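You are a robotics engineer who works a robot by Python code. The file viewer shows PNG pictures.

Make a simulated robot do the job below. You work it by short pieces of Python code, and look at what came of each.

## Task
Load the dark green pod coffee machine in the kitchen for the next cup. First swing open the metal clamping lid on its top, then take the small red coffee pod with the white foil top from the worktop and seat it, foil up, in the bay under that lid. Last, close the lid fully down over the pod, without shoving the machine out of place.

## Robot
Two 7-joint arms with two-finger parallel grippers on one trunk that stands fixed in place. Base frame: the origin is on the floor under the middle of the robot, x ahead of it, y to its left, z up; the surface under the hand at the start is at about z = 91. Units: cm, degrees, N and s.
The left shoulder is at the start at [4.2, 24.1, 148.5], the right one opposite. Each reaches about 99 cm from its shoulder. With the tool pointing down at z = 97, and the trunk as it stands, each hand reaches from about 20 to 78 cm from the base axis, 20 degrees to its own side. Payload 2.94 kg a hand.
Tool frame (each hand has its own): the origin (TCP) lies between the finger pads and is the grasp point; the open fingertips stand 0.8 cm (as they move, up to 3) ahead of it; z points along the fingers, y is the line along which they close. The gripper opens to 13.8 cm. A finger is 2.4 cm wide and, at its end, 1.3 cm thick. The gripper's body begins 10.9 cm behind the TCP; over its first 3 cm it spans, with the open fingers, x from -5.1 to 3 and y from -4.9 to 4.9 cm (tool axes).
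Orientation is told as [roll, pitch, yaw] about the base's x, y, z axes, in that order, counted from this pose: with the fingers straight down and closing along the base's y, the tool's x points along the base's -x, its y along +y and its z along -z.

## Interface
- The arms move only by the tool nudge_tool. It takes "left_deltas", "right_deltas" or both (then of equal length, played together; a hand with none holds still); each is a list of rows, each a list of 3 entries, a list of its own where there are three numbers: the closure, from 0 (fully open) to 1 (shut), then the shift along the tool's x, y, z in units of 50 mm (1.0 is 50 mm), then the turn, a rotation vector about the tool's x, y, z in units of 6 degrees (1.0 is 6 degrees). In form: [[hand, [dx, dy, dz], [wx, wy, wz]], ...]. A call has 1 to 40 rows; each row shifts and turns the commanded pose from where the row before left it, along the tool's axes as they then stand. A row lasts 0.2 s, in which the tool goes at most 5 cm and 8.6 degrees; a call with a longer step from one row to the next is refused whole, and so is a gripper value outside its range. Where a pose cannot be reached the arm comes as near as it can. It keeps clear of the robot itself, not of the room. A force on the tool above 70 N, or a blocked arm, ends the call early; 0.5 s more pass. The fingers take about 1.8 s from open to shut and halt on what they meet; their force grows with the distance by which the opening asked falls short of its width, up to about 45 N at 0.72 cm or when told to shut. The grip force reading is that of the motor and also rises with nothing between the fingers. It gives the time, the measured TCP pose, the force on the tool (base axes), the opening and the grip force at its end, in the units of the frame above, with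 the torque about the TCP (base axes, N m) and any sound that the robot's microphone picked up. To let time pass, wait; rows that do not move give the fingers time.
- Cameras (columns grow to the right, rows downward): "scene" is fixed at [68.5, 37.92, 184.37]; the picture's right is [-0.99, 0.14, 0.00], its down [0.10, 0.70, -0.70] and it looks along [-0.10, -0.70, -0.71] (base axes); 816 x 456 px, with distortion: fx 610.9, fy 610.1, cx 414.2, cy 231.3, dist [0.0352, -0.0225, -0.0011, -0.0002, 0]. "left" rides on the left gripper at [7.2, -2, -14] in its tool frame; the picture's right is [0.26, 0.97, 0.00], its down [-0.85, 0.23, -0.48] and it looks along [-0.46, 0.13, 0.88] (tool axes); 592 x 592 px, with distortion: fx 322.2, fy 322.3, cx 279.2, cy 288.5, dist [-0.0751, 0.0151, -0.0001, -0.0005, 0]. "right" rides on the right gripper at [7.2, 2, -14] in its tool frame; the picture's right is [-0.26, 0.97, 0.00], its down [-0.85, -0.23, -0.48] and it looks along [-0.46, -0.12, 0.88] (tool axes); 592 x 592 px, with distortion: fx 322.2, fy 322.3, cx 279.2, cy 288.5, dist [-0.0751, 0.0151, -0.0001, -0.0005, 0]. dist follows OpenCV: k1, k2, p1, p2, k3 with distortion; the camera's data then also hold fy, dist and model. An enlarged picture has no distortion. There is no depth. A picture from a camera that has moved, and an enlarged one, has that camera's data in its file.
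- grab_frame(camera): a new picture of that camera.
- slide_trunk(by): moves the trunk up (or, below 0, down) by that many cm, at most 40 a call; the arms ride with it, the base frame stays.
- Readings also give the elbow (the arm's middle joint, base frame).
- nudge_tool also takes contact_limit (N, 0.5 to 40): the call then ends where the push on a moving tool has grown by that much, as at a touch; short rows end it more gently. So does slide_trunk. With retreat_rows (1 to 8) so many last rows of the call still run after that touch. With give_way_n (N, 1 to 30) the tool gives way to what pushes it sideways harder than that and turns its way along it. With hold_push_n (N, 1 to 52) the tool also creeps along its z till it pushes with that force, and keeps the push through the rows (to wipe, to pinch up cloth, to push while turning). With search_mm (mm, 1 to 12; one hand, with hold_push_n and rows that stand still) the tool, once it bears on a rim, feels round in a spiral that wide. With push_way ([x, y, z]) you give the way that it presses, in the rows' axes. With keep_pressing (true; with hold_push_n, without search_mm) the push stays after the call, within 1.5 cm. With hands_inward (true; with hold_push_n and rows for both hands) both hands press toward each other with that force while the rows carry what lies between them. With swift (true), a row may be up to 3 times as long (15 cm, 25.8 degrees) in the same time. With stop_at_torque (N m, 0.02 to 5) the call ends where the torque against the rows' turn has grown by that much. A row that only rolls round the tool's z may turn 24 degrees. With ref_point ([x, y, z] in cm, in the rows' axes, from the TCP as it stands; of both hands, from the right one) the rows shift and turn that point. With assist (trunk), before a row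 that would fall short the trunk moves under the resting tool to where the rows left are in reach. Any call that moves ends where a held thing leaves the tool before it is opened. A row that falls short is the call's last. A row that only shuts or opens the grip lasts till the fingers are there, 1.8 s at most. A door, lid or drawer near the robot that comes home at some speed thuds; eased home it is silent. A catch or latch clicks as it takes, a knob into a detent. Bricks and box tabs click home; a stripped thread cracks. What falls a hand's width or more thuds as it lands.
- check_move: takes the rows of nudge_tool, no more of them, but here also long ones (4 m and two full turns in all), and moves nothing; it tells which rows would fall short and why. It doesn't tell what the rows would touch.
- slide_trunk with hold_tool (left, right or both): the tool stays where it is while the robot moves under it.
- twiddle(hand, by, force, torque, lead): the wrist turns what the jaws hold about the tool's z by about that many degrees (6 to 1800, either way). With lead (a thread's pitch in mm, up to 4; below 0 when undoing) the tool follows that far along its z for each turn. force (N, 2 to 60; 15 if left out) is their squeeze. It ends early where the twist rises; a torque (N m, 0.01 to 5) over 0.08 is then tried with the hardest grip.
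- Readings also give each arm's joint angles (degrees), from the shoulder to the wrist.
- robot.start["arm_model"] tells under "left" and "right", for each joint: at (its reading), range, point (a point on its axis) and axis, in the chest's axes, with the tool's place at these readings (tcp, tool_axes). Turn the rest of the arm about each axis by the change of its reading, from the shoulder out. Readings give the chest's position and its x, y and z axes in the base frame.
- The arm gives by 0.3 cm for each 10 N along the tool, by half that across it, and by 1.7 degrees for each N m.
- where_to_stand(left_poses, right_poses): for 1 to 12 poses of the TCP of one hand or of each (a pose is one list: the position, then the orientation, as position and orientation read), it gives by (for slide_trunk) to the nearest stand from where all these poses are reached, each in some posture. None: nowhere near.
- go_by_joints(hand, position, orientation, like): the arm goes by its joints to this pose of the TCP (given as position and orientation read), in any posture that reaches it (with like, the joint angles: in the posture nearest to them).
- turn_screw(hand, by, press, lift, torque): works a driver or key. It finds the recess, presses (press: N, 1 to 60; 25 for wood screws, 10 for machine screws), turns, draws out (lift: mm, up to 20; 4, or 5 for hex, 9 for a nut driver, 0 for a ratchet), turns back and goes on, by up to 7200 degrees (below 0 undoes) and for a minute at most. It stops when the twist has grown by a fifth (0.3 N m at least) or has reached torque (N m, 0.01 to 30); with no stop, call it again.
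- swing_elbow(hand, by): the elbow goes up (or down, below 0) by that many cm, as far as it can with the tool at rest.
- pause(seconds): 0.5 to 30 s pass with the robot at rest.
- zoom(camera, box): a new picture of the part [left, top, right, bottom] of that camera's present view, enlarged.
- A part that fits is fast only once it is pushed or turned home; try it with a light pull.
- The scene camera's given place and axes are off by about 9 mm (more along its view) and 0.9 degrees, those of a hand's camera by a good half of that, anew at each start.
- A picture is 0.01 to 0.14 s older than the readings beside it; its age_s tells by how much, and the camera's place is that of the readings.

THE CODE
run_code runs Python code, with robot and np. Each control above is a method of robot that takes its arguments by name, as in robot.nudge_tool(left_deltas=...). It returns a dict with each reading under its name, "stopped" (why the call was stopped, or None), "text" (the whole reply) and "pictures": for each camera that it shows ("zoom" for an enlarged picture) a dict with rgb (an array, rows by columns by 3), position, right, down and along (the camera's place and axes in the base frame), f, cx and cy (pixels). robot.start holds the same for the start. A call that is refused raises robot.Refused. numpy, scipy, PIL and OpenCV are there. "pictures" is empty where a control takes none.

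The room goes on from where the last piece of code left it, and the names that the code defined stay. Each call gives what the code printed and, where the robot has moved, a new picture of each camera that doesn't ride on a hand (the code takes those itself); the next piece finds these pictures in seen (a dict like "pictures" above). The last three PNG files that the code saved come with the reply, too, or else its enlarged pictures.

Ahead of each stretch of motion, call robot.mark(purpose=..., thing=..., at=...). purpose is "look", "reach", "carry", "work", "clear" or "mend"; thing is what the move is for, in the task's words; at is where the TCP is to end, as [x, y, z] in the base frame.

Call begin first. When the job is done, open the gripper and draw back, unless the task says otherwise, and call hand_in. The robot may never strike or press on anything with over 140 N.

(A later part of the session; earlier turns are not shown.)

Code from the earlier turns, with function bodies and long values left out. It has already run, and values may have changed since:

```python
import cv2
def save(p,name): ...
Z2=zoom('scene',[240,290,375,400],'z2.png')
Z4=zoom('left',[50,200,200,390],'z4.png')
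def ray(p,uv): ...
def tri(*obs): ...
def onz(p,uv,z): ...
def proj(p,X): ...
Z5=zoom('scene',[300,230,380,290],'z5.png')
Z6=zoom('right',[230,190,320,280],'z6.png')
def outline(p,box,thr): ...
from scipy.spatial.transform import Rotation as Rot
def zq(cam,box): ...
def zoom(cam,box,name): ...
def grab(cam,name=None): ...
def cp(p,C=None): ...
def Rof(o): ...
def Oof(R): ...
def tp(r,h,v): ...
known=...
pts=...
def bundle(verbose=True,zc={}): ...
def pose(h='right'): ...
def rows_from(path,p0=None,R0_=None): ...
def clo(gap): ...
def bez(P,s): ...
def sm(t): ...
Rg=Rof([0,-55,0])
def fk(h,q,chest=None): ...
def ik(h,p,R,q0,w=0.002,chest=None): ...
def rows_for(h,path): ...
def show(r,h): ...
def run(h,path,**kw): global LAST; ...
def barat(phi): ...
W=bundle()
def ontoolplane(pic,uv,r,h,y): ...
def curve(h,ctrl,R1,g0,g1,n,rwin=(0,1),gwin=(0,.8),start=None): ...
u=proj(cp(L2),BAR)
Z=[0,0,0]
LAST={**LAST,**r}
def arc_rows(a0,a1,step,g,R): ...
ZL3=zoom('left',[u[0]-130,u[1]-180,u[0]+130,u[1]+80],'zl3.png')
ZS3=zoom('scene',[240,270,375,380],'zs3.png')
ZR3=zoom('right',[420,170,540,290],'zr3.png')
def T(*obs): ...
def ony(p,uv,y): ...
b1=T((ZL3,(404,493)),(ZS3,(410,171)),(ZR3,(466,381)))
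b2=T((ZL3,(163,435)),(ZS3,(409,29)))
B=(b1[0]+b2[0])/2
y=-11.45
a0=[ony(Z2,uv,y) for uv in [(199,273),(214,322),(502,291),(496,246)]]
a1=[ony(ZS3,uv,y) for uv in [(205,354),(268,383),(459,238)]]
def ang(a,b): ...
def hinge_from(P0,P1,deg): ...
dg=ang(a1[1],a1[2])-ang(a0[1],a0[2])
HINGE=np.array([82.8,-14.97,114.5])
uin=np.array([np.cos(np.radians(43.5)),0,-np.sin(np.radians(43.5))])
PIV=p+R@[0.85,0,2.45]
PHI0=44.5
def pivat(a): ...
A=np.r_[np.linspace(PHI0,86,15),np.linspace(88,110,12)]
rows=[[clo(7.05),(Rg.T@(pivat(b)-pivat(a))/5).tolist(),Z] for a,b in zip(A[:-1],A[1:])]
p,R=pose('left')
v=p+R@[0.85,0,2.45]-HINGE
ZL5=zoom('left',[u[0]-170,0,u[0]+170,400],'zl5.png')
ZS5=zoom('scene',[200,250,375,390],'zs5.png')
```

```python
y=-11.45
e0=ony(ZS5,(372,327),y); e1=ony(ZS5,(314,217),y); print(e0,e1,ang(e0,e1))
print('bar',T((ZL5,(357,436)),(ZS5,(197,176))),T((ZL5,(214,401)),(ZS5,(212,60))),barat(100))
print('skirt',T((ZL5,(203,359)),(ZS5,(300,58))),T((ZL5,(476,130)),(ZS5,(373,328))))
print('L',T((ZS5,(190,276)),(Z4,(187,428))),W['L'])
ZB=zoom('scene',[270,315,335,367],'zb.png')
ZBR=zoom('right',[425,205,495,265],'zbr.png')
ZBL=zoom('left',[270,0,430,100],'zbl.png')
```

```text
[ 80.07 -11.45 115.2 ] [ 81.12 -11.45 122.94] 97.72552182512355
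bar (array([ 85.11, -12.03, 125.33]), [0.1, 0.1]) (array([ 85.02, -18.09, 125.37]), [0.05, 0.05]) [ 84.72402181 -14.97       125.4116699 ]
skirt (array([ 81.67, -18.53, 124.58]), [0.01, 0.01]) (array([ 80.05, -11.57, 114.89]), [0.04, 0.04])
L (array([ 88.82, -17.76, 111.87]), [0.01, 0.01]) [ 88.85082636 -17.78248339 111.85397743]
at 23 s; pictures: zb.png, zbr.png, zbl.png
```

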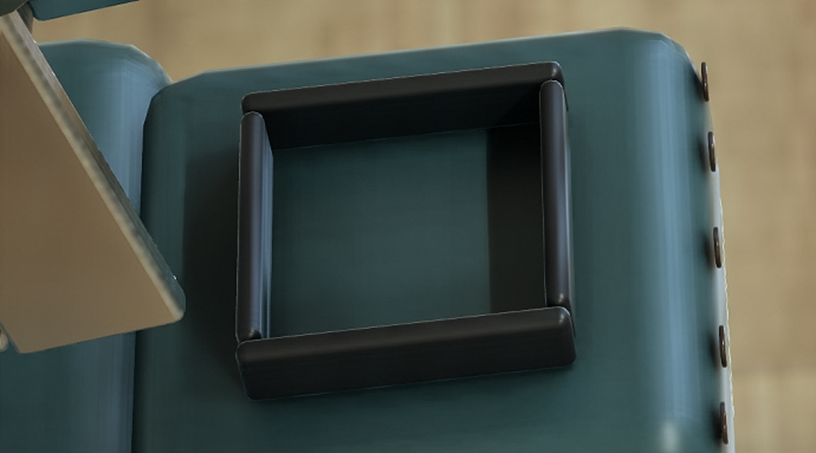

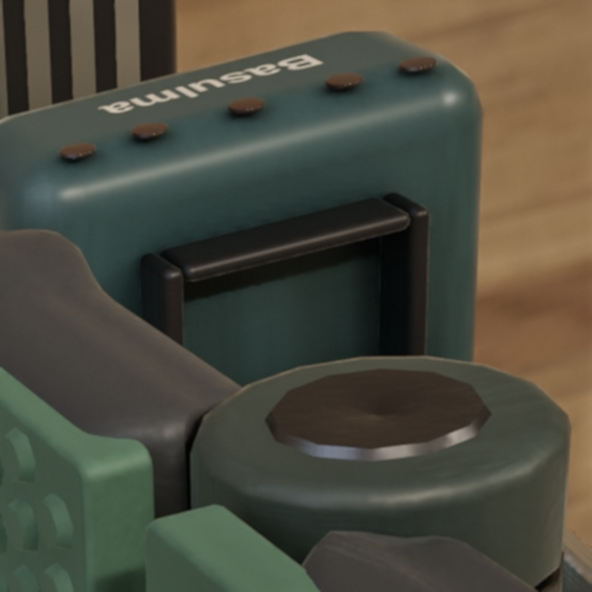

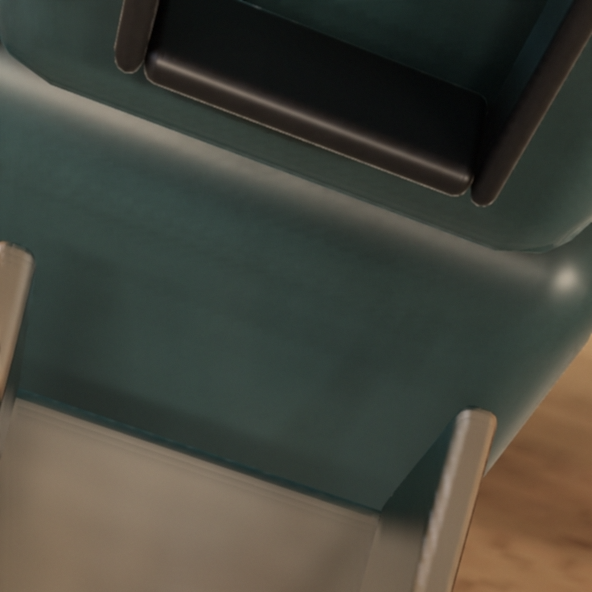

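```python
pts['bayFM']=[(ZB,(552,72)),(ZBR,(172,274)),(ZL3,(286,60))][:2]
pts['bayFP']=[(ZB,(561,317)),(ZBR,(419,214))]
pts['bayRM']=[(ZB,(251,103)),(ZBL,(128,59)),(ZL3,(259,172))]
pts['bayRP']=[(ZB,(246,351)),(ZBL,(483,194)),(ZL3,(405,215))]
pts['led1'].append((ZBR,(78,151)));pts['led3'].append((ZBR,(246,106)));pts['led5'].append((ZBR,(417,65)))
pts['led1'].append((ZB,(706,80)));pts['led3'].append((ZB,(718,247)));pts['led5'].append((ZB,(724,423)))
W=bundle()
print('wall foot',ony(ZB,(575,362),W['bayFP'][1]+.15),ony(ZB,(275,149),W['bayFM'][1]+.15),ony(ZB,(487,128),W['bayFM'][1]+.15))
BAY=(W['bayFM']+W['bayFP']+W['bayRM']+W['bayRP'])/4; print(BAY)
pz=W['pod'][2]
for uv in [(207,244),(331,244),(269,183),(269,304)]: print(onz(cp(Z6),uv,pz))
print('text',onz(cp(Z6),(231,259),pz),onz(cp(Z6),(309,250),pz))
for rb in (1.5,1.7): print('pod foot',ony(Z5,(405,318),W['pod'][1]+rb))
print('frother front',onz(cp(Z6),(250,352),94),onz(cp(Z6),(470,291),94))
```

```text
cost 25.402890278433393 {'scene': array([ 0.61, -0.03, -0.03,  0.41, -0.2 , -0.88]), 'left': array([ 0.22, -0.5 , -0.64,  0.  ,  0.1 ,  0.38]), 'right': array([ 0.03,  0.29,  0.36,  0.09, -0.31, -0.32])}
barP (array([ 71.74, -11.96, 114.62]), [0.04, 0.05, 0.04])
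barM (array([ 71.73, -17.97, 114.6 ]), [0.01, 0.01, 0.01])
lidFP (array([ 73.22, -11.52, 114.54]), [0.1, 0.1])
lidFM (array([ 73.12, -18.47, 114.58]), [0.04, 0.04])
lidRP (array([ 82.67, -11.58, 114.86]), [0.05, 0.1, 0.06])
L (array([ 88.78, -17.74, 111.86]), [0.02, 0.02])
S (array([ 88.86, -12.24, 111.73]), [0.02, 0.02])
bowl (array([ 65.84, -27.37,  91.86]), [0.03, 0.07, 0.06])
spoonend (array([ 63.86, -38.28,  91.92]), [0.05, 0.13, 0.16])
spoonmid (array([ 64.77, -32.51,  91.76]), [0.19, 0.07, 0.23])
pod (array([ 71.52, -47.34,  94.05]), [0.01, 0.01])
fbtn (array([ 77.31, -44.81,  96.82]), [0.02, 0.02])
trayM (array([ 70.21, -20.02,  93.75]), [0.01, 0.01])
trayP (array([70.31, -9.83, 93.71]), [0.02, 0.05, 0.03])
trayP2 (array([79.96, -9.79, 94.14]), [0.04, 0.04])
lidRM (array([ 82.7 , -18.38, 114.94]), [0.05, 0.05])
tipMlo (array([ 67.85, -19.03, 116.16]), [0.01, 0.01])
led1 (array([ 71.92, -18.49, 110.4 ]), [0.01, 0.08, 0.1, 0.02])
led3 (array([ 71.9 , -15.  , 110.38]), [0.02, 0.08, 0.1, 0.02])
led4 (array([ 71.95, -13.  , 110.37]), [0.01, 0.03, 0.03])
led5 (array([ 71.97, -11.51, 110.37]), [0.03, 0.05, 0.03, 0.11, 0.02])
boxFP (array([ 73.09, -11.45, 111.43]), [0.01, 0.01])
bayFM (array([ 74.33, -17.48, 112.37]), [0.09, 0.09])
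bayFP (array([ 74.34, -12.51, 112.39]), [0.07, 0.07])
bayRM (array([ 79.42, -17.52, 112.44]), [0.01, 0.01, 0.01])
bayRP (array([ 79.44, -12.55, 112.41]), [0.03, 0.0, 0.03])
[ 0.   0.2  0.3 -0.2 -0.   0.  -0.4 -0.3  0.4 -0.  -0.1 -0.1  0.9  0.9
 -0.4 -0.1 -0.1 -0.4 -0.7 -0.4  0.2  0.2]
wall foot [ 74.3  -12.35 111.37] [ 79.18 -17.32 111.38] [ 75.63 -17.32 111.3 ]
[ 76.86098598 -15.00965057 112.40684738]
[ 70.95 -49.35  94.06]
[ 72.07 -45.32  94.06]
[ 69.5  -46.75  94.06]
[ 73.55 -47.92  94.06]
text [ 71.67 -48.72  94.06] [ 72.08 -46.09  94.06]
pod foot [ 71.68 -45.84  91.66]
pod foot [ 71.67 -45.64  91.88]
frother front [ 75.06 -49.05  94.  ] [ 74.96 -41.18  94.  ]
at 23 s; pictures: none, as the robot has not moved
```

```python
P_open=pose('left')[0].copy()
park=np.array([63,6,129.]); Rpark=Rof([0,-55,-25])
robot.mark(purpose='clear',thing='metal clamping lid',at=park.tolist())
before=zq('scene',[235,320,285,365])
r=run('left',[[clo(9),Z,Z]])
after=zq('scene',[235,320,285,365])
d=np.abs(cv2.GaussianBlur(before['rgb'].astype(float),(9,9),0)-cv2.GaussianBlur(after['rgb'].astype(float),(9,9),0)).mean(2)
frac=(d[230:]>20).mean(); print(frac)
path=curve('left',[P_open+[-9,0,4],[66,-9,131],park],Rpark,clo(9),clo(9),13,rwin=(.3,1))
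t=robot.check_move(left_deltas=rows_for('left',path))['text']; print(t)
if frac<0.03 and t.startswith('every'):
    r6=run('left',path)
L6=grab('left','l6.png'); ZS6=zoom('scene',[200,250,375,390],'zs6.png')
```

```text
stopped: None
clock: 23.6
left_position: [82.22, -15.01, 126.19]
left_orientation: [-0.1, -55.0, 0.1]
left_wrist_force: [0.2, -0.2, 0.8]
left_mean force: [0.27, 0.13, -0.06]
left_ft_torque: [0.02, 0.0, -0.03]
left_finger_gap: 8.98
left_grasp_force: 0.0
left_joint angles: [98.0, 2.7, -89.2, 33.1, -123.9, 52.1, -110.7]
left_elbow: [39.36, 10.56, 149.08]
left joints allow a turn about the tool's z of: [60.0, -290.0]
chest position: [0.07, -0.11, 145.8]
0.0
every row is in reach
stopped: None
clock: 26.7
left_position: [62.87, 5.88, 128.82]
left_orientation: [-0.3, -55.2, -24.8]
left_wrist_force: [0.1, -0.3, -0.3]
left_ft_torque: [0.0, -0.03, 0.01]
left_finger_gap: 8.98
left_grasp_force: 0.0
left_joint angles: [103.0, 58.3, -100.1, 114.3, -137.6, 41.7, -95.8]
left_elbow: [34.02, 43.25, 161.01]
left joints allow a turn about the tool's z of: [130.0, -360.0]
chest position: [0.07, -0.06, 145.8]
at 27 s; pictures: scene, l6.png, zs6.png
```

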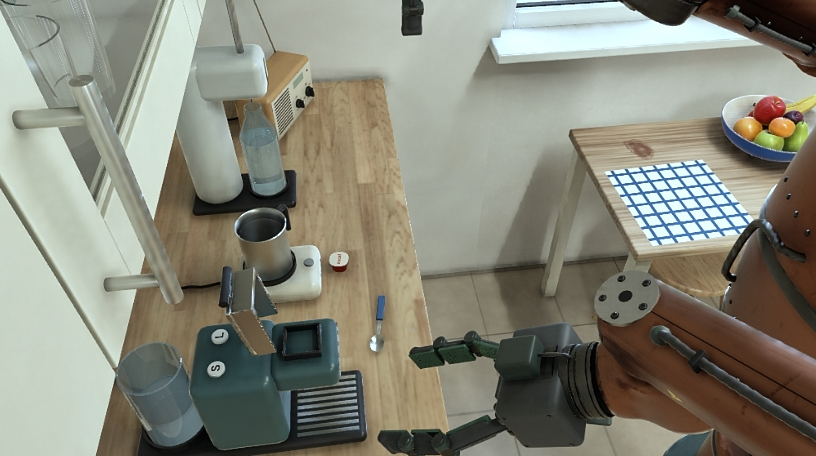

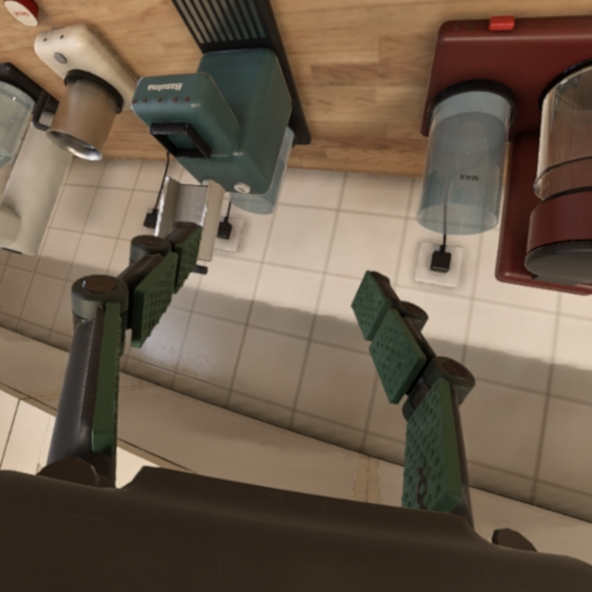

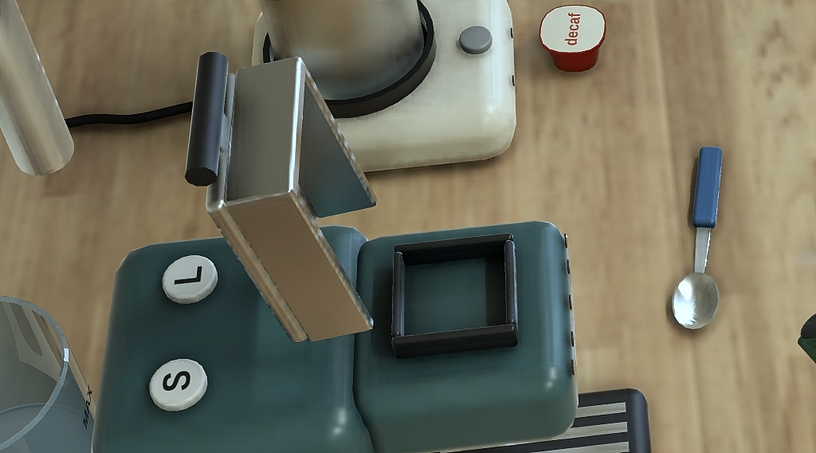

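```python
POD=np.array([71.52,-47.34,93.9]); TILT=-15
Rp=Rof([0,TILT,-9]); Rb=Rof([0,TILT,0]); POFF=np.array([0,0,2.2])
Gp=POD-Rp@POFF; prep=Gp+[-0.8,0,5]
Gb=np.array([76.87,-15,113.9])-Rb@POFF
pr=curve('right',[[64,-46,125],prep+[-2,0,8],prep],Rp,0,clo(6.5),20)
rest=[(Gp,Rp,.6)]+curve('right',[Gp+[-3,0,22],[70,-38,126],[74,-18,125],Gb+[0,0,4]],Rb,.7,.7,18,start=(Gp,Rp))+[(Gb,Rb,.7)]
rows=rows_for('right',pr+rest); print(len(rows),[round(np.linalg.norm(r[1]),2) for r in rows])
print(robot.check_move(right_deltas=rows)['text'])
q=np.array(LAST['right_joint angles'])
for i,(p_,R_,g) in enumerate(pr+rest):
    q,e=ik('right',p_,R_,q)
    if i%4==0 or i==39: print(i,p_.round(1),q.round(),round(e,2),fk('right',q)[2][[3,5]].round().tolist())
```

```text
40 [np.float64(0.11), np.float64(0.3), np.float64(0.47), np.float64(0.61), np.float64(0.71), np.float64(0.78), np.float64(0.82), np.float64(0.82), np.float64(0.81), np.float64(0.77), np.float64(0.71), np.float64(0.64), np.float64(0.57), np.float64(0.49), np.float64(0.41), np.float64(0.33), np.float64(0.25), np.float64(0.18), np.float64(0.11), np.float64(0.04), np.float64(1.01), np.float64(0.16), np.float64(0.43), np.float64(0.63), np.float64(0.76), np.float64(0.82), np.float64(0.83), np.float64(0.82), np.float64(0.82), np.float64(0.83), np.float64(0.83), np.float64(0.8), np.float64(0.73), np.float64(0.62), np.float64(0.49), np.float64(0.36), np.float64(0.24), np.float64(0.14), np.float64(0.05), np.float64(0.8)]
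every row is in reach
0 [ 58.6 -42.5 148.4] [118.   7. 101.  82.  68. 105. 112.] 0.0 [[37.0, -15.0, 164.0], [59.0, -43.0, 174.0]]
4 [ 60.9 -43.9 138.3] [111.   4. 106.  87.  77.  96. 112.] 0.0 [[39.0, -15.0, 159.0], [60.0, -44.0, 164.0]]
8 [ 64.7 -45.8 122.7] [ 99.   3. 115.  87.  91.  82. 113.] 0.0 [[41.0, -16.0, 151.0], [62.0, -46.0, 148.0]]
12 [ 68.  -46.9 109.7] [ 88.   3. 121.  78. 103.  69. 117.] 0.0 [[41.0, -19.0, 143.0], [63.0, -46.0, 135.0]]
16 [ 69.8 -47.2 102.6] [ 81.   5. 124.  70. 109.  61. 119.] 0.0 [[41.0, -21.0, 139.0], [64.0, -46.0, 128.0]]
20 [ 71.  -47.3  96. ] [ 74.   8. 125.  58. 110.  55. 124.] 0.0 [[40.0, -24.0, 135.0], [64.0, -46.0, 121.0]]
24 [ 69.9 -46.4 105.8] [ 85.   3. 123.  75. 109.  63. 117.] 0.0 [[41.0, -19.0, 141.0], [63.0, -45.0, 131.0]]
28 [ 70.3 -38.  119.6] [ 99.  -6. 119.  88. 101.  73. 119.] 0.0 [[39.0, -11.0, 149.0], [64.0, -37.0, 144.0]]
32 [ 73.5 -23.2 123.2] [105. -16. 119.  83.  97.  74. 134.] 0.0 [[36.0, -4.0, 150.0], [67.0, -23.0, 148.0]]
36 [ 76.  -15.5 120.7] [104. -19. 119.  73.  97.  71. 143.] 0.0 [[36.0, -4.0, 148.0], [69.0, -15.0, 146.0]]
39 [ 76.3 -15.  116. ] [100. -19. 120.  71.  98.  67. 144.] 0.0 [[36.0, -4.0, 146.0], [70.0, -15.0, 141.0]]
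at 27 s; pictures: scene
```

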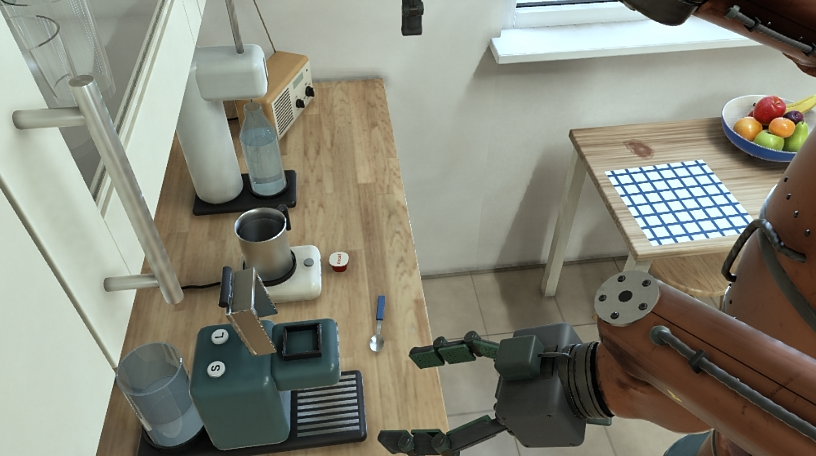

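```python
robot.mark(purpose='reach',thing='small red coffee pod',at=Gp.round(1).tolist())
r7=run('right',pr); print(prep)
R7=grab('right','r7.png'); u7=proj(cp(R7),POD); print(u7)
ZR7=zoom('right',[u7[0]-110,u7[1]-90,u7[0]+110,u7[1]+130],'zr7.png')
ZS7=zoom('scene',[290,205,400,290],'zs7.png')
ZL7=zq('left',[0,0,80,80])
```

```text
stopped: None
clock: 31.2
right_position: [70.15, -47.31, 100.94]
right_orientation: [-0.2, -14.9, -8.6]
right_wrist_force: [-0.3, 0.5, -0.2]
right_ft_torque: [-0.01, -0.05, 0.01]
right_finger_gap: 6.48
right_grasp_force: 0.1
right_joint angles: [80.4, 5.3, 125.8, 68.7, 109.1, 58.3, 118.9]
right_elbow: [40.77, -21.6, 138.05]
right joints allow a turn about the tool's z of: [50.0, -320.0]
chest position: [0.06, -0.09, 145.77]
[ 70.15760838 -47.25092592 101.02503682]
[277.95527715 236.85731966]
at 31 s; pictures: scene, r7.png, zr7.png, zs7.png
```

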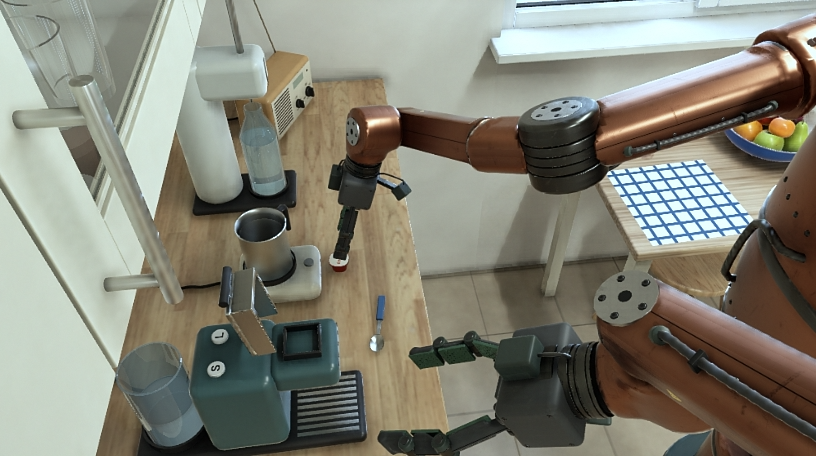

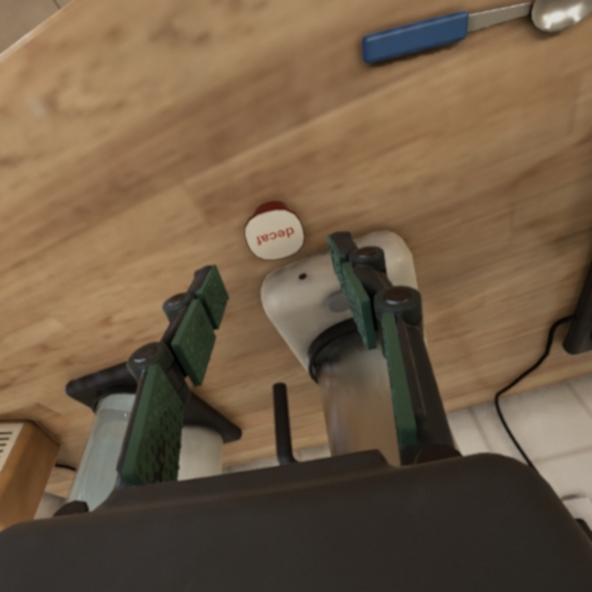

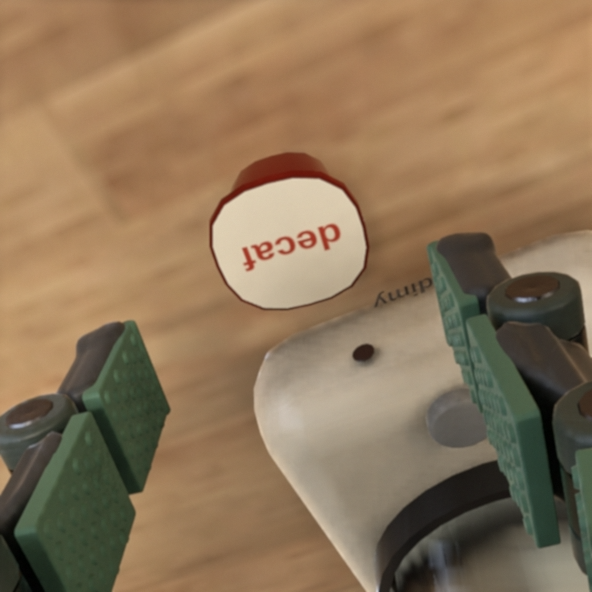

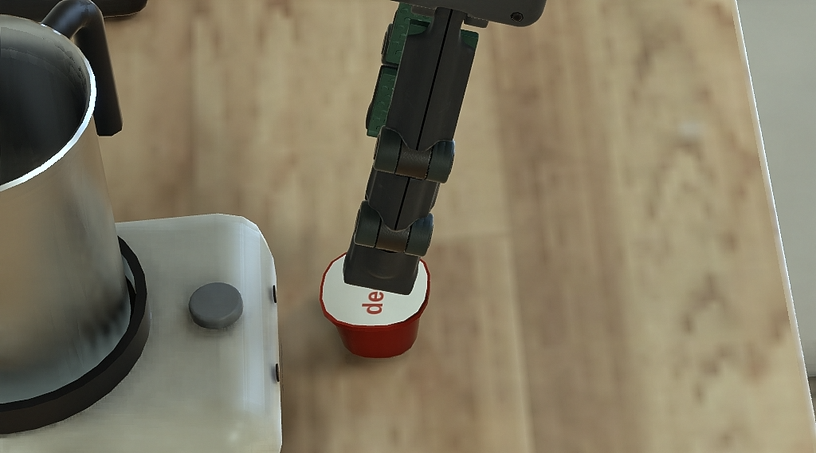

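```python
def foil(p,seed):
    im=cv2.GaussianBlur(p['rgb'].astype(np.float32),(3,3),0)
    ref=im[seed[1]-2:seed[1]+3,seed[0]-2:seed[0]+3].mean((0,1))
    m=((im[...,2]>0.72*ref[2])&(im[...,1]>0.72*ref[1])).astype(np.uint8)
    n,lab=cv2.connectedComponents(m,connectivity=4); mm=(lab==lab[seed[1],seed[0]]).astype(np.uint8)
    c=max(cv2.findContours(mm,cv2.RETR_EXTERNAL,cv2.CHAIN_APPROX_NONE)[0],key=len)[:,0]
    return c
def foilfit(p,c,z):
    q=cp(p); P=[]
    for uv in c:
        o,d=ray(q,uv); P.append((o+d*(z-o[2])/d[2])[:2])
    P=np.array(P); M=cv2.moments(P.astype(np.float32)); c0=np.array([M['m10'],M['m01']])/M['m00']
    D=P-c0; th=np.arctan2(D[:,1],D[:,0]); rr=np.hypot(*D.T)
    Am=np.c_[np.ones_like(th),np.cos(4*th),np.sin(4*th),np.cos(2*th),np.sin(2*th)]; k=np.linalg.lstsq(Am,rr,rcond=None)[0]
    return c0.round(2),round(k[0],3),round(np.degrees(np.arctan2(-k[2],-k[1]))/4,1),k[3:].round(3)
cs=[(Z5,foil(Z5,(350,220))),(Z6,foil(Z6,(269,210))),(ZR7,foil(ZR7,(285,205)))]
obs=[]
for p_,c in cs:
    f=foilfit(p_,c,94.0); print(f); obs.append((p_,tuple(proj(cp(p_),[*f[0],94.0]))))
pts['pod']=obs
pts['fled']=[(ZR7,(364,353)),(Z6,(316,351)),(Z5,(257,228))]
pts['spoonend'].append((R7,(363,51))); 
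known+= [(ZR7,(134,321),tp(r7,'right',[1.17,-3.24,2.7]),.1),(ZR7,(171,409),tp(r7,'right',[-1.17,-3.24,2.7]),.1),(ZR7,(429,245),tp(r7,'right',[1.17,3.24,2.7]),.1),(ZS7,(378,289),tp(r7,'right',[0,4.44,2.6]),.2)]
W=bundle()
for p_,c in cs: print(foilfit(p_,c,W['pod'][2]))
```

```text
(array([ 71.56, -47.38]), np.float64(2.034), np.float64(-8.5), array([ 0.003, -0.004]))
(array([ 71.56, -47.37]), np.float64(2.03), np.float64(-8.7), array([0.   , 0.001]))
(array([ 71.29, -47.5 ]), np.float64(1.978), np.float64(-8.4), array([-0.006,  0.002]))
cost 31.80754418492586 {'scene': array([ 0.54, -0.07, -0.04,  0.46, -0.28, -0.82]), 'left': array([ 0.22, -0.46, -0.63, -0.03,  0.03,  0.36]), 'right': array([ 0.11,  0.06,  0.3 ,  0.22, -0.19, -0.44])}
barP (array([ 71.75, -11.98, 114.55]), [0.04, 0.05, 0.04])
barM (array([ 71.75, -18.  , 114.53]), [0.01, 0.02, 0.01])
lidFP (array([ 73.23, -11.55, 114.47]), [0.11, 0.11])
lidFM (array([ 73.14, -18.5 , 114.5 ]), [0.05, 0.05])
lidRP (array([ 82.67, -11.61, 114.79]), [0.05, 0.11, 0.06])
L (array([ 88.83, -17.8 , 111.72]), [0.02, 0.02])
S (array([ 88.89, -12.29, 111.6 ]), [0.02, 0.02])
bowl (array([ 65.84, -27.47,  91.62]), [0.03, 0.08, 0.05])
spoonend (array([ 63.88, -38.49,  91.55]), [0.03, 0.15, 0.19, 0.06])
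spoonmid (array([ 64.77, -32.63,  91.5 ]), [0.2, 0.05, 0.22])
pod (array([ 71.6 , -47.58,  93.65]), [0.02, 0.01, 0.01])
fbtn (array([ 77.37, -44.99,  96.54]), [0.02, 0.02])
trayM (array([ 70.22, -20.09,  93.54]), [0.01, 0.01])
trayP (array([70.32, -9.88, 93.51]), [0.03, 0.06, 0.03])
trayP2 (array([79.99, -9.84, 93.95]), [0.03, 0.03])
lidRM (array([ 82.71, -18.4 , 114.87]), [0.06, 0.06])
tipMlo (array([ 67.86, -19.06, 116.09]), [0.0, 0.0])
led1 (array([ 71.94, -18.53, 110.31]), [0.02, 0.08, 0.1, 0.02])
led3 (array([ 71.91, -15.03, 110.3 ]), [0.03, 0.08, 0.1, 0.02])
led4 (array([ 71.97, -13.03, 110.29]), [0.02, 0.03, 0.03])
led5 (array([ 71.99, -11.54, 110.28]), [0.04, 0.05, 0.03, 0.11, 0.02])
boxFP (array([ 73.1 , -11.48, 111.36]), [0.02, 0.02])
bayFM (array([ 74.35, -17.52, 112.28]), [0.08, 0.08])
bayFP (array([ 74.36, -12.54, 112.31]), [0.07, 0.07])
bayRM (array([ 79.43, -17.55, 112.35]), [0.01, 0.02, 0.02])
bayRP (array([ 79.45, -12.58, 112.33]), [0.03, 0.01, 0.03])
fled (array([ 75.38, -46.96,  94.46]), [0.03, 0.04, 0.02])
[-1.  -0.5 -0.7 -1.  -0.  -1.  -0.4 -1.4  0.4  0.1 -0.1  0.1  1.1  1.6
 -0.3  0.5 -0.   0.2 -0.7 -0.7  0.2  0.4  0.6  1.   0.5  1.2 -0.3  0.9
 -0.8 -0. ]
(array([ 71.61, -47.6 ]), np.float64(2.039), np.float64(-8.5), array([ 0.004, -0.004]))
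(array([ 71.61, -47.57]), np.float64(2.045), np.float64(-8.7), array([-0.001, -0.   ]))
(array([ 71.6 , -47.58]), np.float64(2.031), np.float64(-8.5), array([-0.008,  0.002]))
at 31 s; pictures: none, as the robot has not moved
```

```python
POD=np.array([71.6,-47.58,93.65]); Rp=Rof([0,TILT,-8.5]); POFF=np.array([0,0,2.15]); Gp=POD-Rp@POFF
robot.mark(purpose='reach',thing='small red coffee pod',at=Gp.round(1).tolist())
path=curve('right',[Gp+[-0.2,0,2],Gp],Rp,clo(6.5),clo(5.5),7)+[(Gp,Rp,clo(5.5))]+[(Gp,Rp,clo(3.9))]
r8=run('right',path,contact_limit=10); print(Gp)
R8=grab('right'); u8=proj(cp(R8),POD)
ZR8=zoom('right',[u8[0]-90,u8[1]-80,u8[0]+90,u8[1]+100],'zr8.png')
ZS8=zoom('scene',[300,225,380,290],'zs8.png')
ZL8=zoom('left',[0,0,60,60],'zl8.png')
```

```text
stopped: None
clock: 34.5
right_position: [71.04, -47.56, 95.74]
right_orientation: [0.3, -15.2, -8.9]
right_wrist_force: [0.0, 0.0, 0.2]
right_mean force: [0.25, 0.07, 0.24]
right_ft_torque: [-0.03, 0.0, 0.02]
right_finger_gap: 4.15
right_grasp_force: 8.9
right_joint angles: [74.3, 8.4, 126.5, 57.7, 109.0, 54.1, 123.1]
right_elbow: [39.73, -25.14, 134.94]
right joints allow a turn about the tool's z of: [50.0, -320.0]
chest position: [0.06, -0.09, 145.77]
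[ 71.0496513  -47.49774984  95.72674053]
at 35 s; pictures: scene, zr8.png, zs8.png, zl8.png
```

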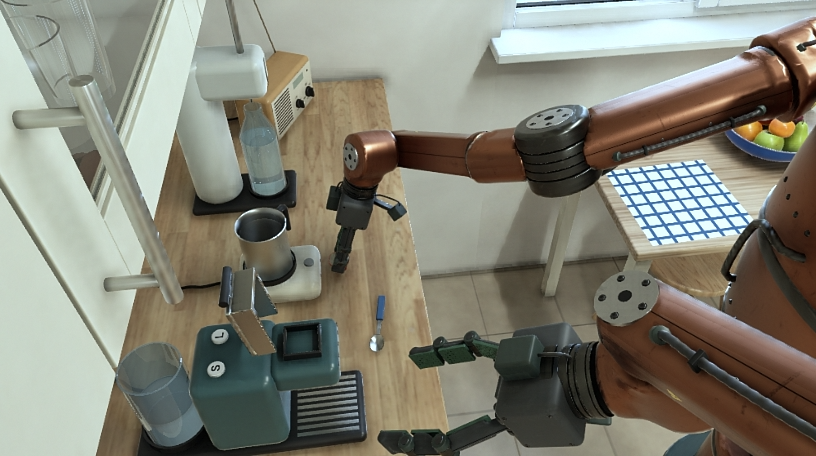

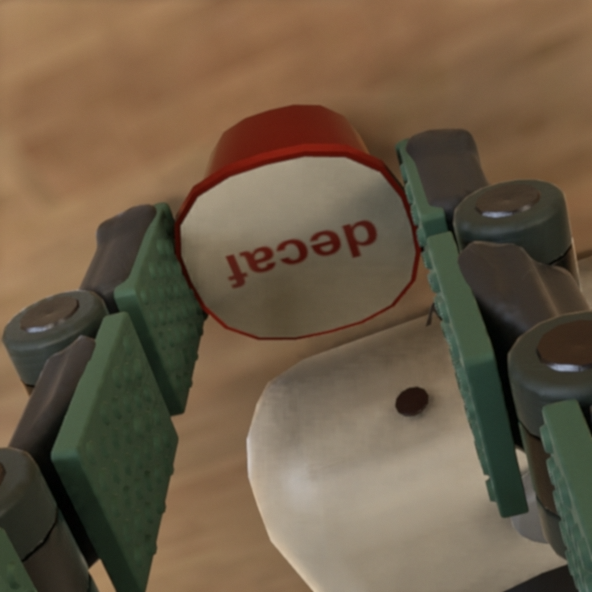

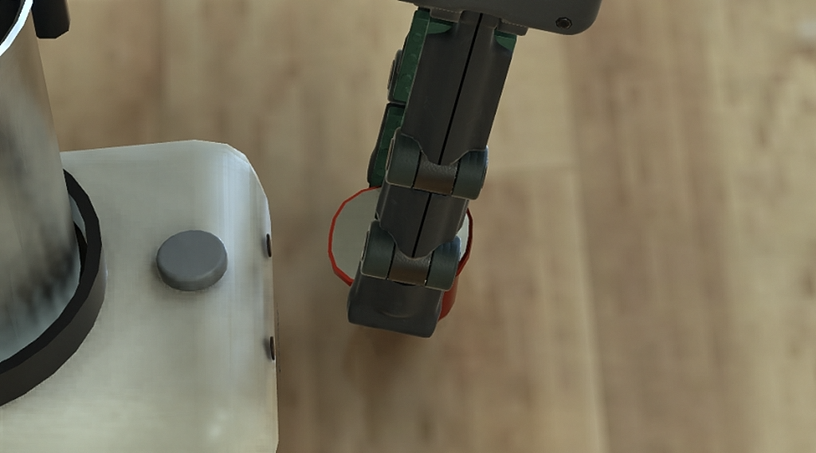

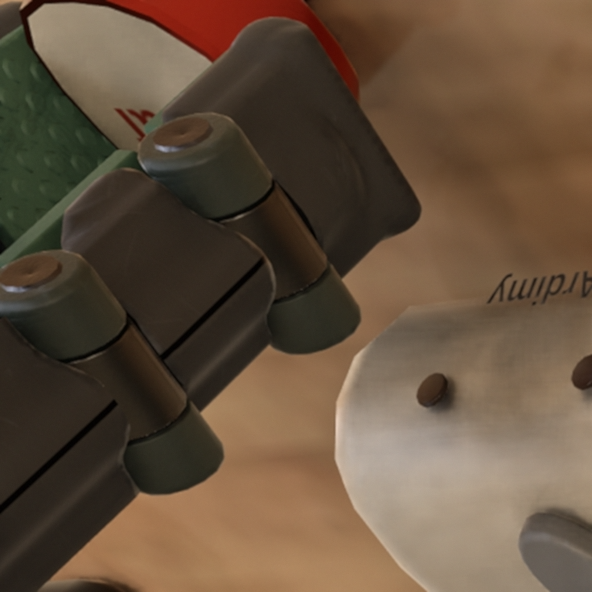

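```python
BAY=(W['bayFM']+W['bayFP']+W['bayRM']+W['bayRP'])/4; print(BAY)
c8=foil(ZR8,(290,195)); 
SEAT=np.array([BAY[0],BAY[1],113.93]); Gb=SEAT-Rb@POFF
path=curve('right',[Gp+[-3,0,22],[70,-38,124],[74.5,-17,124],Gb+[0,0,2.3]],Rb,clo(3.9),clo(3.9),20,rwin=(.15,.9))
print([tuple(a[0].round(1).tolist()) for a in path[8:]])
t=robot.check_move(right_deltas=rows_for('right',path+[(Gb,Rb,clo(3.9))]))['text']; print(t)
if t.startswith('every'):
    robot.mark(purpose='carry',thing='small red coffee pod',at=Gb.round(1).tolist())
    r9=run('right',path)
    ZR9=zoom('right',[u8[0]-90,u8[1]-80,u8[0]+90,u8[1]+100],'zr9.png')
    ZS9=zoom('scene',[260,290,345,370],'zs9.png')
    ZL9=zoom('left',[125,95,235,205],'zl9.png')
```

```text
[ 76.87316445 -15.04117113 112.32509858]
[(70.5, -37.6, 118.7), (71.1, -34.3, 120.3), (71.8, -30.7, 121.3), (72.6, -27.1, 121.9), (73.4, -23.8, 121.9), (74.2, -20.9, 121.6), (74.9, -18.6, 121.0), (75.4, -17.0, 120.3), (75.8, -15.9, 119.6), (76.1, -15.3, 118.9), (76.3, -15.1, 118.5), (76.3, -15.0, 118.3)]
every row is in reach
stopped: None
clock: 39.0
right_position: [76.26, -14.88, 118.2]
right_orientation: [0.0, -14.8, -0.1]
right_wrist_force: [-0.4, 0.6, -0.2]
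right_ft_torque: [0.02, -0.01, 0.01]
right_finger_gap: 4.15
right_grasp_force: 9.3
right_joint angles: [101.2, -18.8, 118.7, 71.4, 97.5, 69.6, 143.9]
right_elbow: [35.86, -3.58, 147.14]
right joints allow a turn about the tool's z of: [20.0, -320.0]
chest position: [0.07, -0.07, 145.77]
at 39 s; pictures: scene, zr9.png, zs9.png, zl9.png
```

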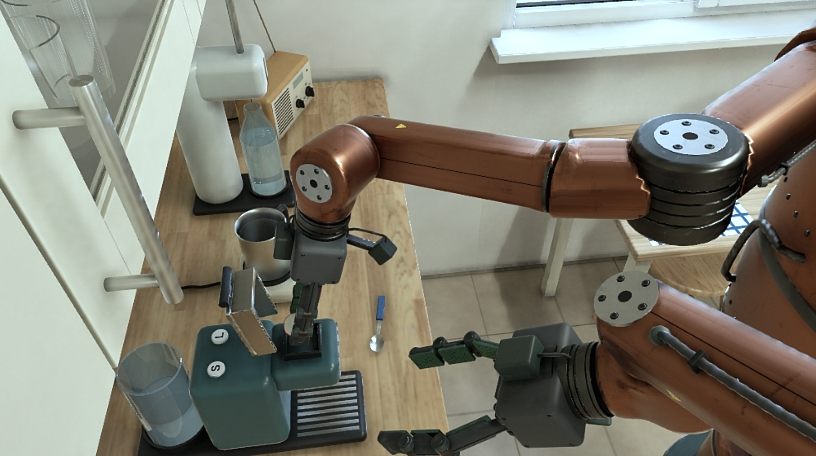

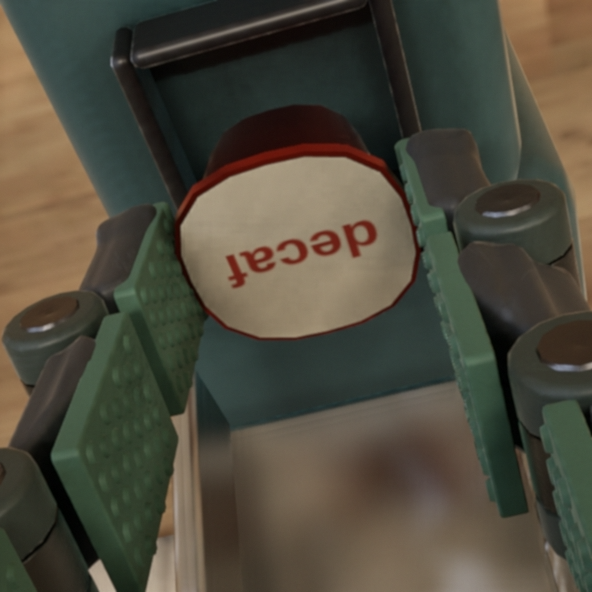

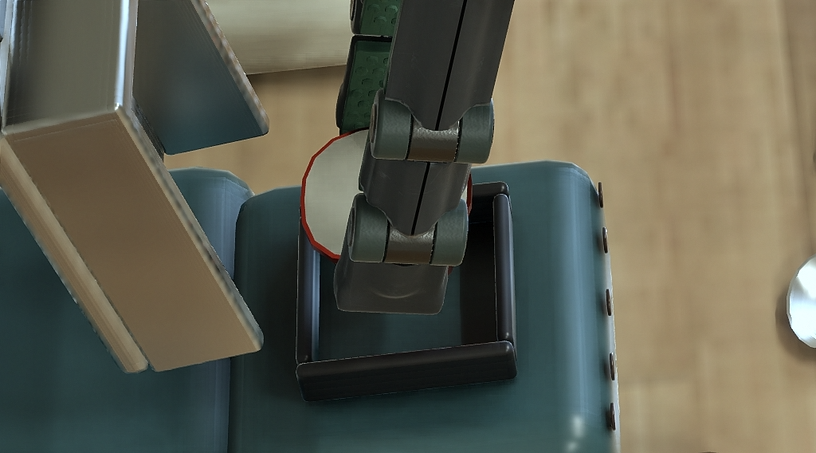

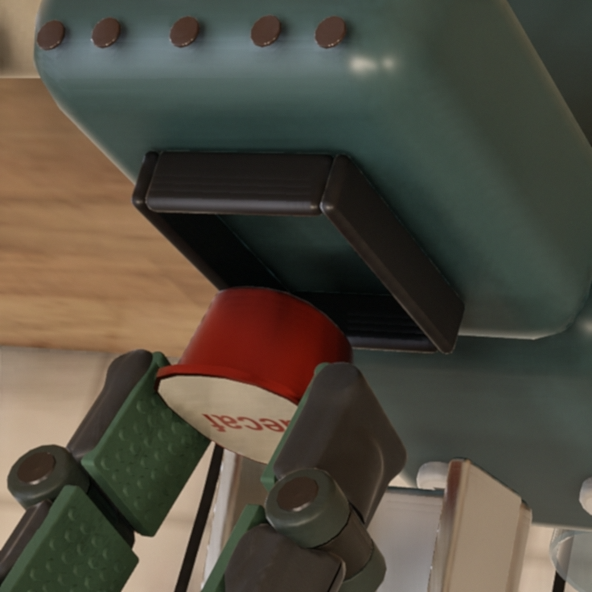

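```python
print('letter a',T((ZR9,(263,260)),(ZL9,(233,425))))
print('bayFM',T((ZR9,(120,62)),(ZL9,(139,200)),(ZS9,(503,187))),W['bayFM'],onz(cp(ZR9),(120,62),112.3))
print('bayFP',T((ZL9,(329,207)),(ZS9,(508,347))),W['bayFP'])
za=T((ZR9,(263,260)),(ZL9,(233,425)))[0][2]
print(foilfit(ZR9,foil(ZR9,(290,195)),za), tp(r9,'right',POFF))
```

```text
letter a (array([ 76.48, -15.26, 116.4 ]), [0.05, 0.05])
bayFM (array([ 74.26, -17.3 , 112.54]), [0.12, 0.05, 0.12]) [ 74.30878898 -17.50834463 112.29409158] [ 74.29 -17.26 112.3 ]
bayFP (array([ 74.38, -12.49, 112.46]), [0.01, 0.01]) [ 74.32574425 -12.53411011 112.32262107]
(array([ 76.44, -14.61]), np.float64(1.886), np.float64(2.7), array([0.105, 0.03 ])) [ 76.80920754 -14.88095855 116.12132971]
at 39 s; pictures: none, as the robot has not moved
```

```python
p,R=pose('right')
steps=[.4,.5,.45,.3,.2,.15,.12,.1,.1,.1,.1]
rows=[[clo(3.9),(R.T@np.array([0.02*s,-0.02*s,-s])/5).tolist(),Z] for s in steps]
r10=run('right',rows,contact_limit=3)
ZR10=zoom('right',[u8[0]-90,u8[1]-80,u8[0]+90,u8[1]+100],'zr10.png')
ZL10=zoom('left',[125,95,235,205],'zl10.png')
```

```text
stopped: None
clock: 41.5
right_position: [76.14, -15.02, 115.72]
right_orientation: [0.0, -14.8, -0.1]
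right_wrist_force: [-0.2, 0.5, 1.9]
right_ft_torque: [0.03, 0.01, 0.01]
right_finger_gap: 4.15
right_grasp_force: 9.2
right_joint angles: [99.2, -18.9, 119.0, 70.5, 98.5, 67.7, 143.9]
right_elbow: [36.2, -4.05, 145.67]
right joints allow a turn about the tool's z of: [20.0, -320.0]
chest position: [0.24, 0.06, 145.9]
at 42 s; pictures: scene, zr10.png, zl10.png
```

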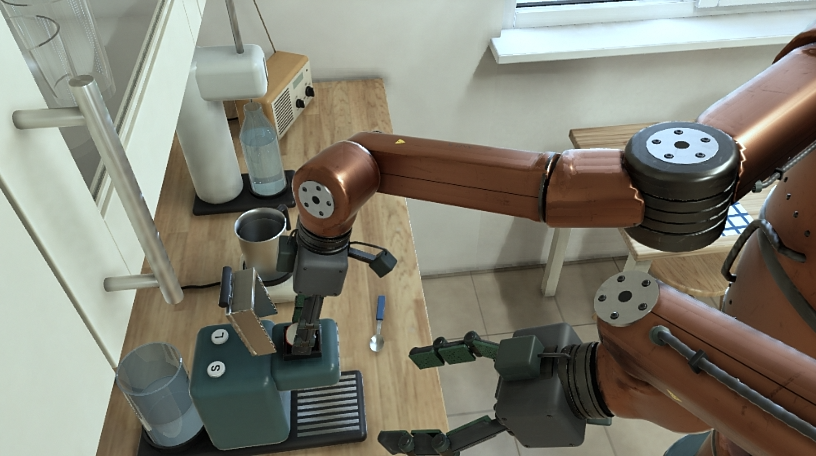

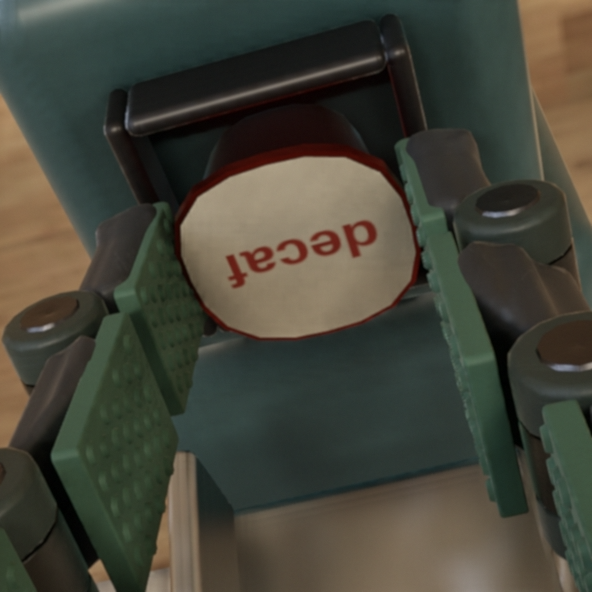

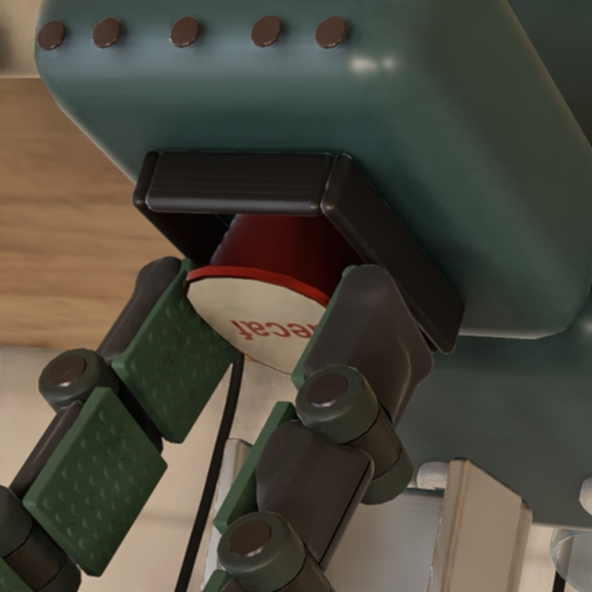

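```python
p,R=pose('right'); rpark=np.array([61,-43,135.])
path=[(p,R,clo(5.6))]+curve('right',[p+[-1.5,0,10],[67,-22,131],rpark],Rb,clo(5.6),clo(5.6),14)
t=robot.check_move(right_deltas=rows_for('right',path))['text']; print(t)
if t.startswith('every'):
    robot.mark(purpose='clear',thing='small red coffee pod',at=rpark.tolist())
    r11=run('right',path)
    ZS11=zoom('scene',[205,260,350,375],'zs11.png')
    ZL11=zoom('left',[125,95,235,205],'zl11.png')
    R11=grab('right','r11.png')
```

```text
every row is in reach
stopped: None
clock: 45.4
right_position: [61.22, -42.95, 134.94]
right_orientation: [-0.1, -15.1, 0.2]
right_wrist_force: [0.5, -0.2, 0.3]
right_ft_torque: [-0.01, 0.01, -0.01]
right_finger_gap: 5.59
right_grasp_force: 0.1
right_joint angles: [112.2, -2.3, 111.7, 103.7, 90.9, 86.0, 101.1]
right_elbow: [38.07, -11.06, 157.78]
right joints allow a turn about the tool's z of: [70.0, -270.0]
chest position: [0.11, 0.03, 146.04]
at 45 s; pictures: scene, zs11.png, zl11.png, r11.png
```

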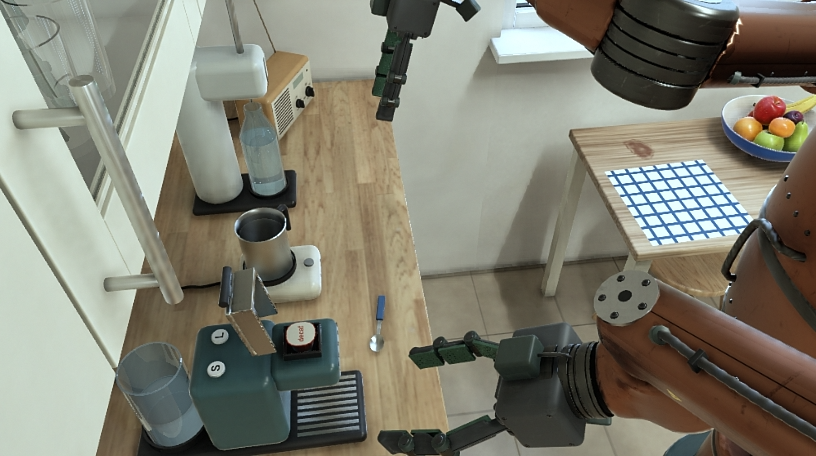

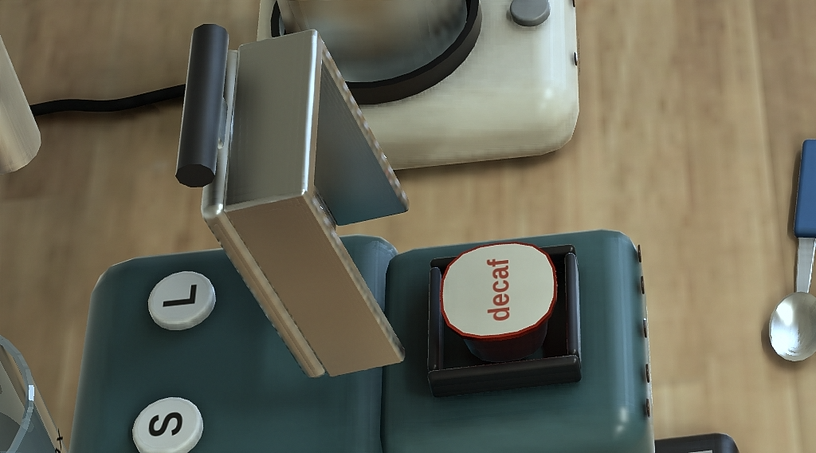

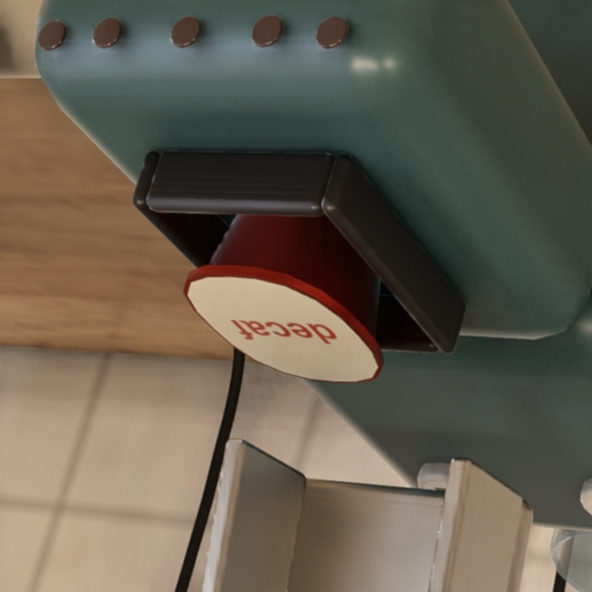

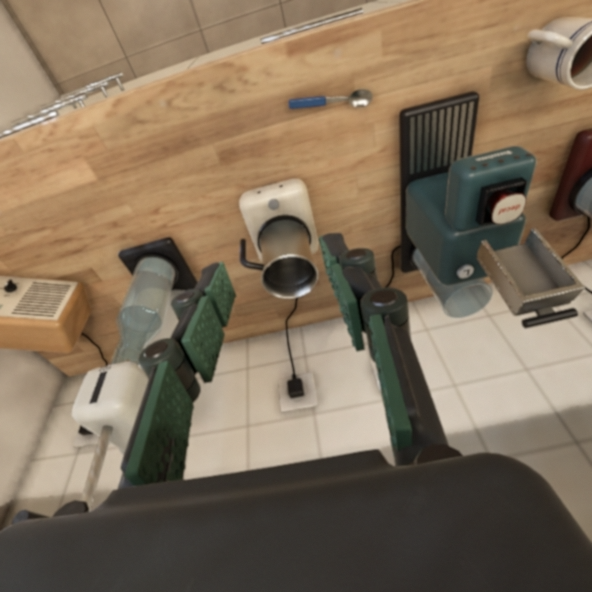

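```python
bp=T((ZL5,(357,436)),(ZS11,(195,175)),(R11,(576,313))); bm=T((ZL5,(214,401)),(ZS11,(211,34)),(R11,(524,324))); print(bp,bm)
BO=(bp[0]+bm[0])/2; BO[1]=-15.02
OFF=np.array([0.45,0,1.95]); G2=BO-Rg@OFF; print(BO,G2)
path=curve('left',[[66,-12,132],G2-Rg[:,2]*9,G2-Rg[:,2]*4,G2],Rg,clo(9),clo(8.4),16,rwin=(0,.65),gwin=(.6,1))
print([tuple(a[0].round(1).tolist()) for a in path[7:]])
t=robot.check_move(left_deltas=rows_for('left',path))['text']; print(t)
if t.startswith('every') and np.linalg.norm(BO-[85.05,-15,125.3])<0.4:
    robot.mark(purpose='reach',thing='metal clamping lid',at=G2.round(1).tolist())
    r12=run('left',path)
    ZL12=zoom('left',[u[0]-130,u[1]-130,u[0]+130,u[1]+130],'zl12.png')
    ZS12=zoom('scene',[195,245,295,335],'zs12.png')
    ZR12=zoom('right',[490,255,592,357],'zr12.png')
```

```text
(array([ 84.92, -12.03, 125.31]), [0.07, 0.06, 0.06]) (array([ 84.89, -18.11, 125.27]), [0.05, 0.04, 0.06])
[ 84.905 -15.02  125.29 ] [ 83.56576291 -15.02       126.77709247]
[(74.3, -13.0, 130.7), (76.5, -14.0, 130.3), (78.4, -14.5, 129.6), (80.1, -14.8, 128.9), (81.3, -15.0, 128.2), (82.3, -15.0, 127.6), (83.0, -15.0, 127.2), (83.4, -15.0, 126.9), (83.6, -15.0, 126.8)]
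every row is in reach
stopped: None
clock: 49.1
left_position: [83.71, -14.9, 126.85]
left_orientation: [0.7, -55.2, -0.1]
left_wrist_force: [-0.4, 0.6, -0.1]
left_ft_torque: [0.0, -0.02, -0.03]
left_finger_gap: 8.41
left_grasp_force: 0.0
left_joint angles: [98.2, 0.0, -89.2, 25.7, -120.7, 49.9, -116.1]
left_elbow: [38.55, 9.14, 148.76]
left joints allow a turn about the tool's z of: [50.0, -290.0]
chest position: [-0.04, -0.05, 145.91]
at 49 s; pictures: scene, zl12.png, zs12.png, zr12.png
```

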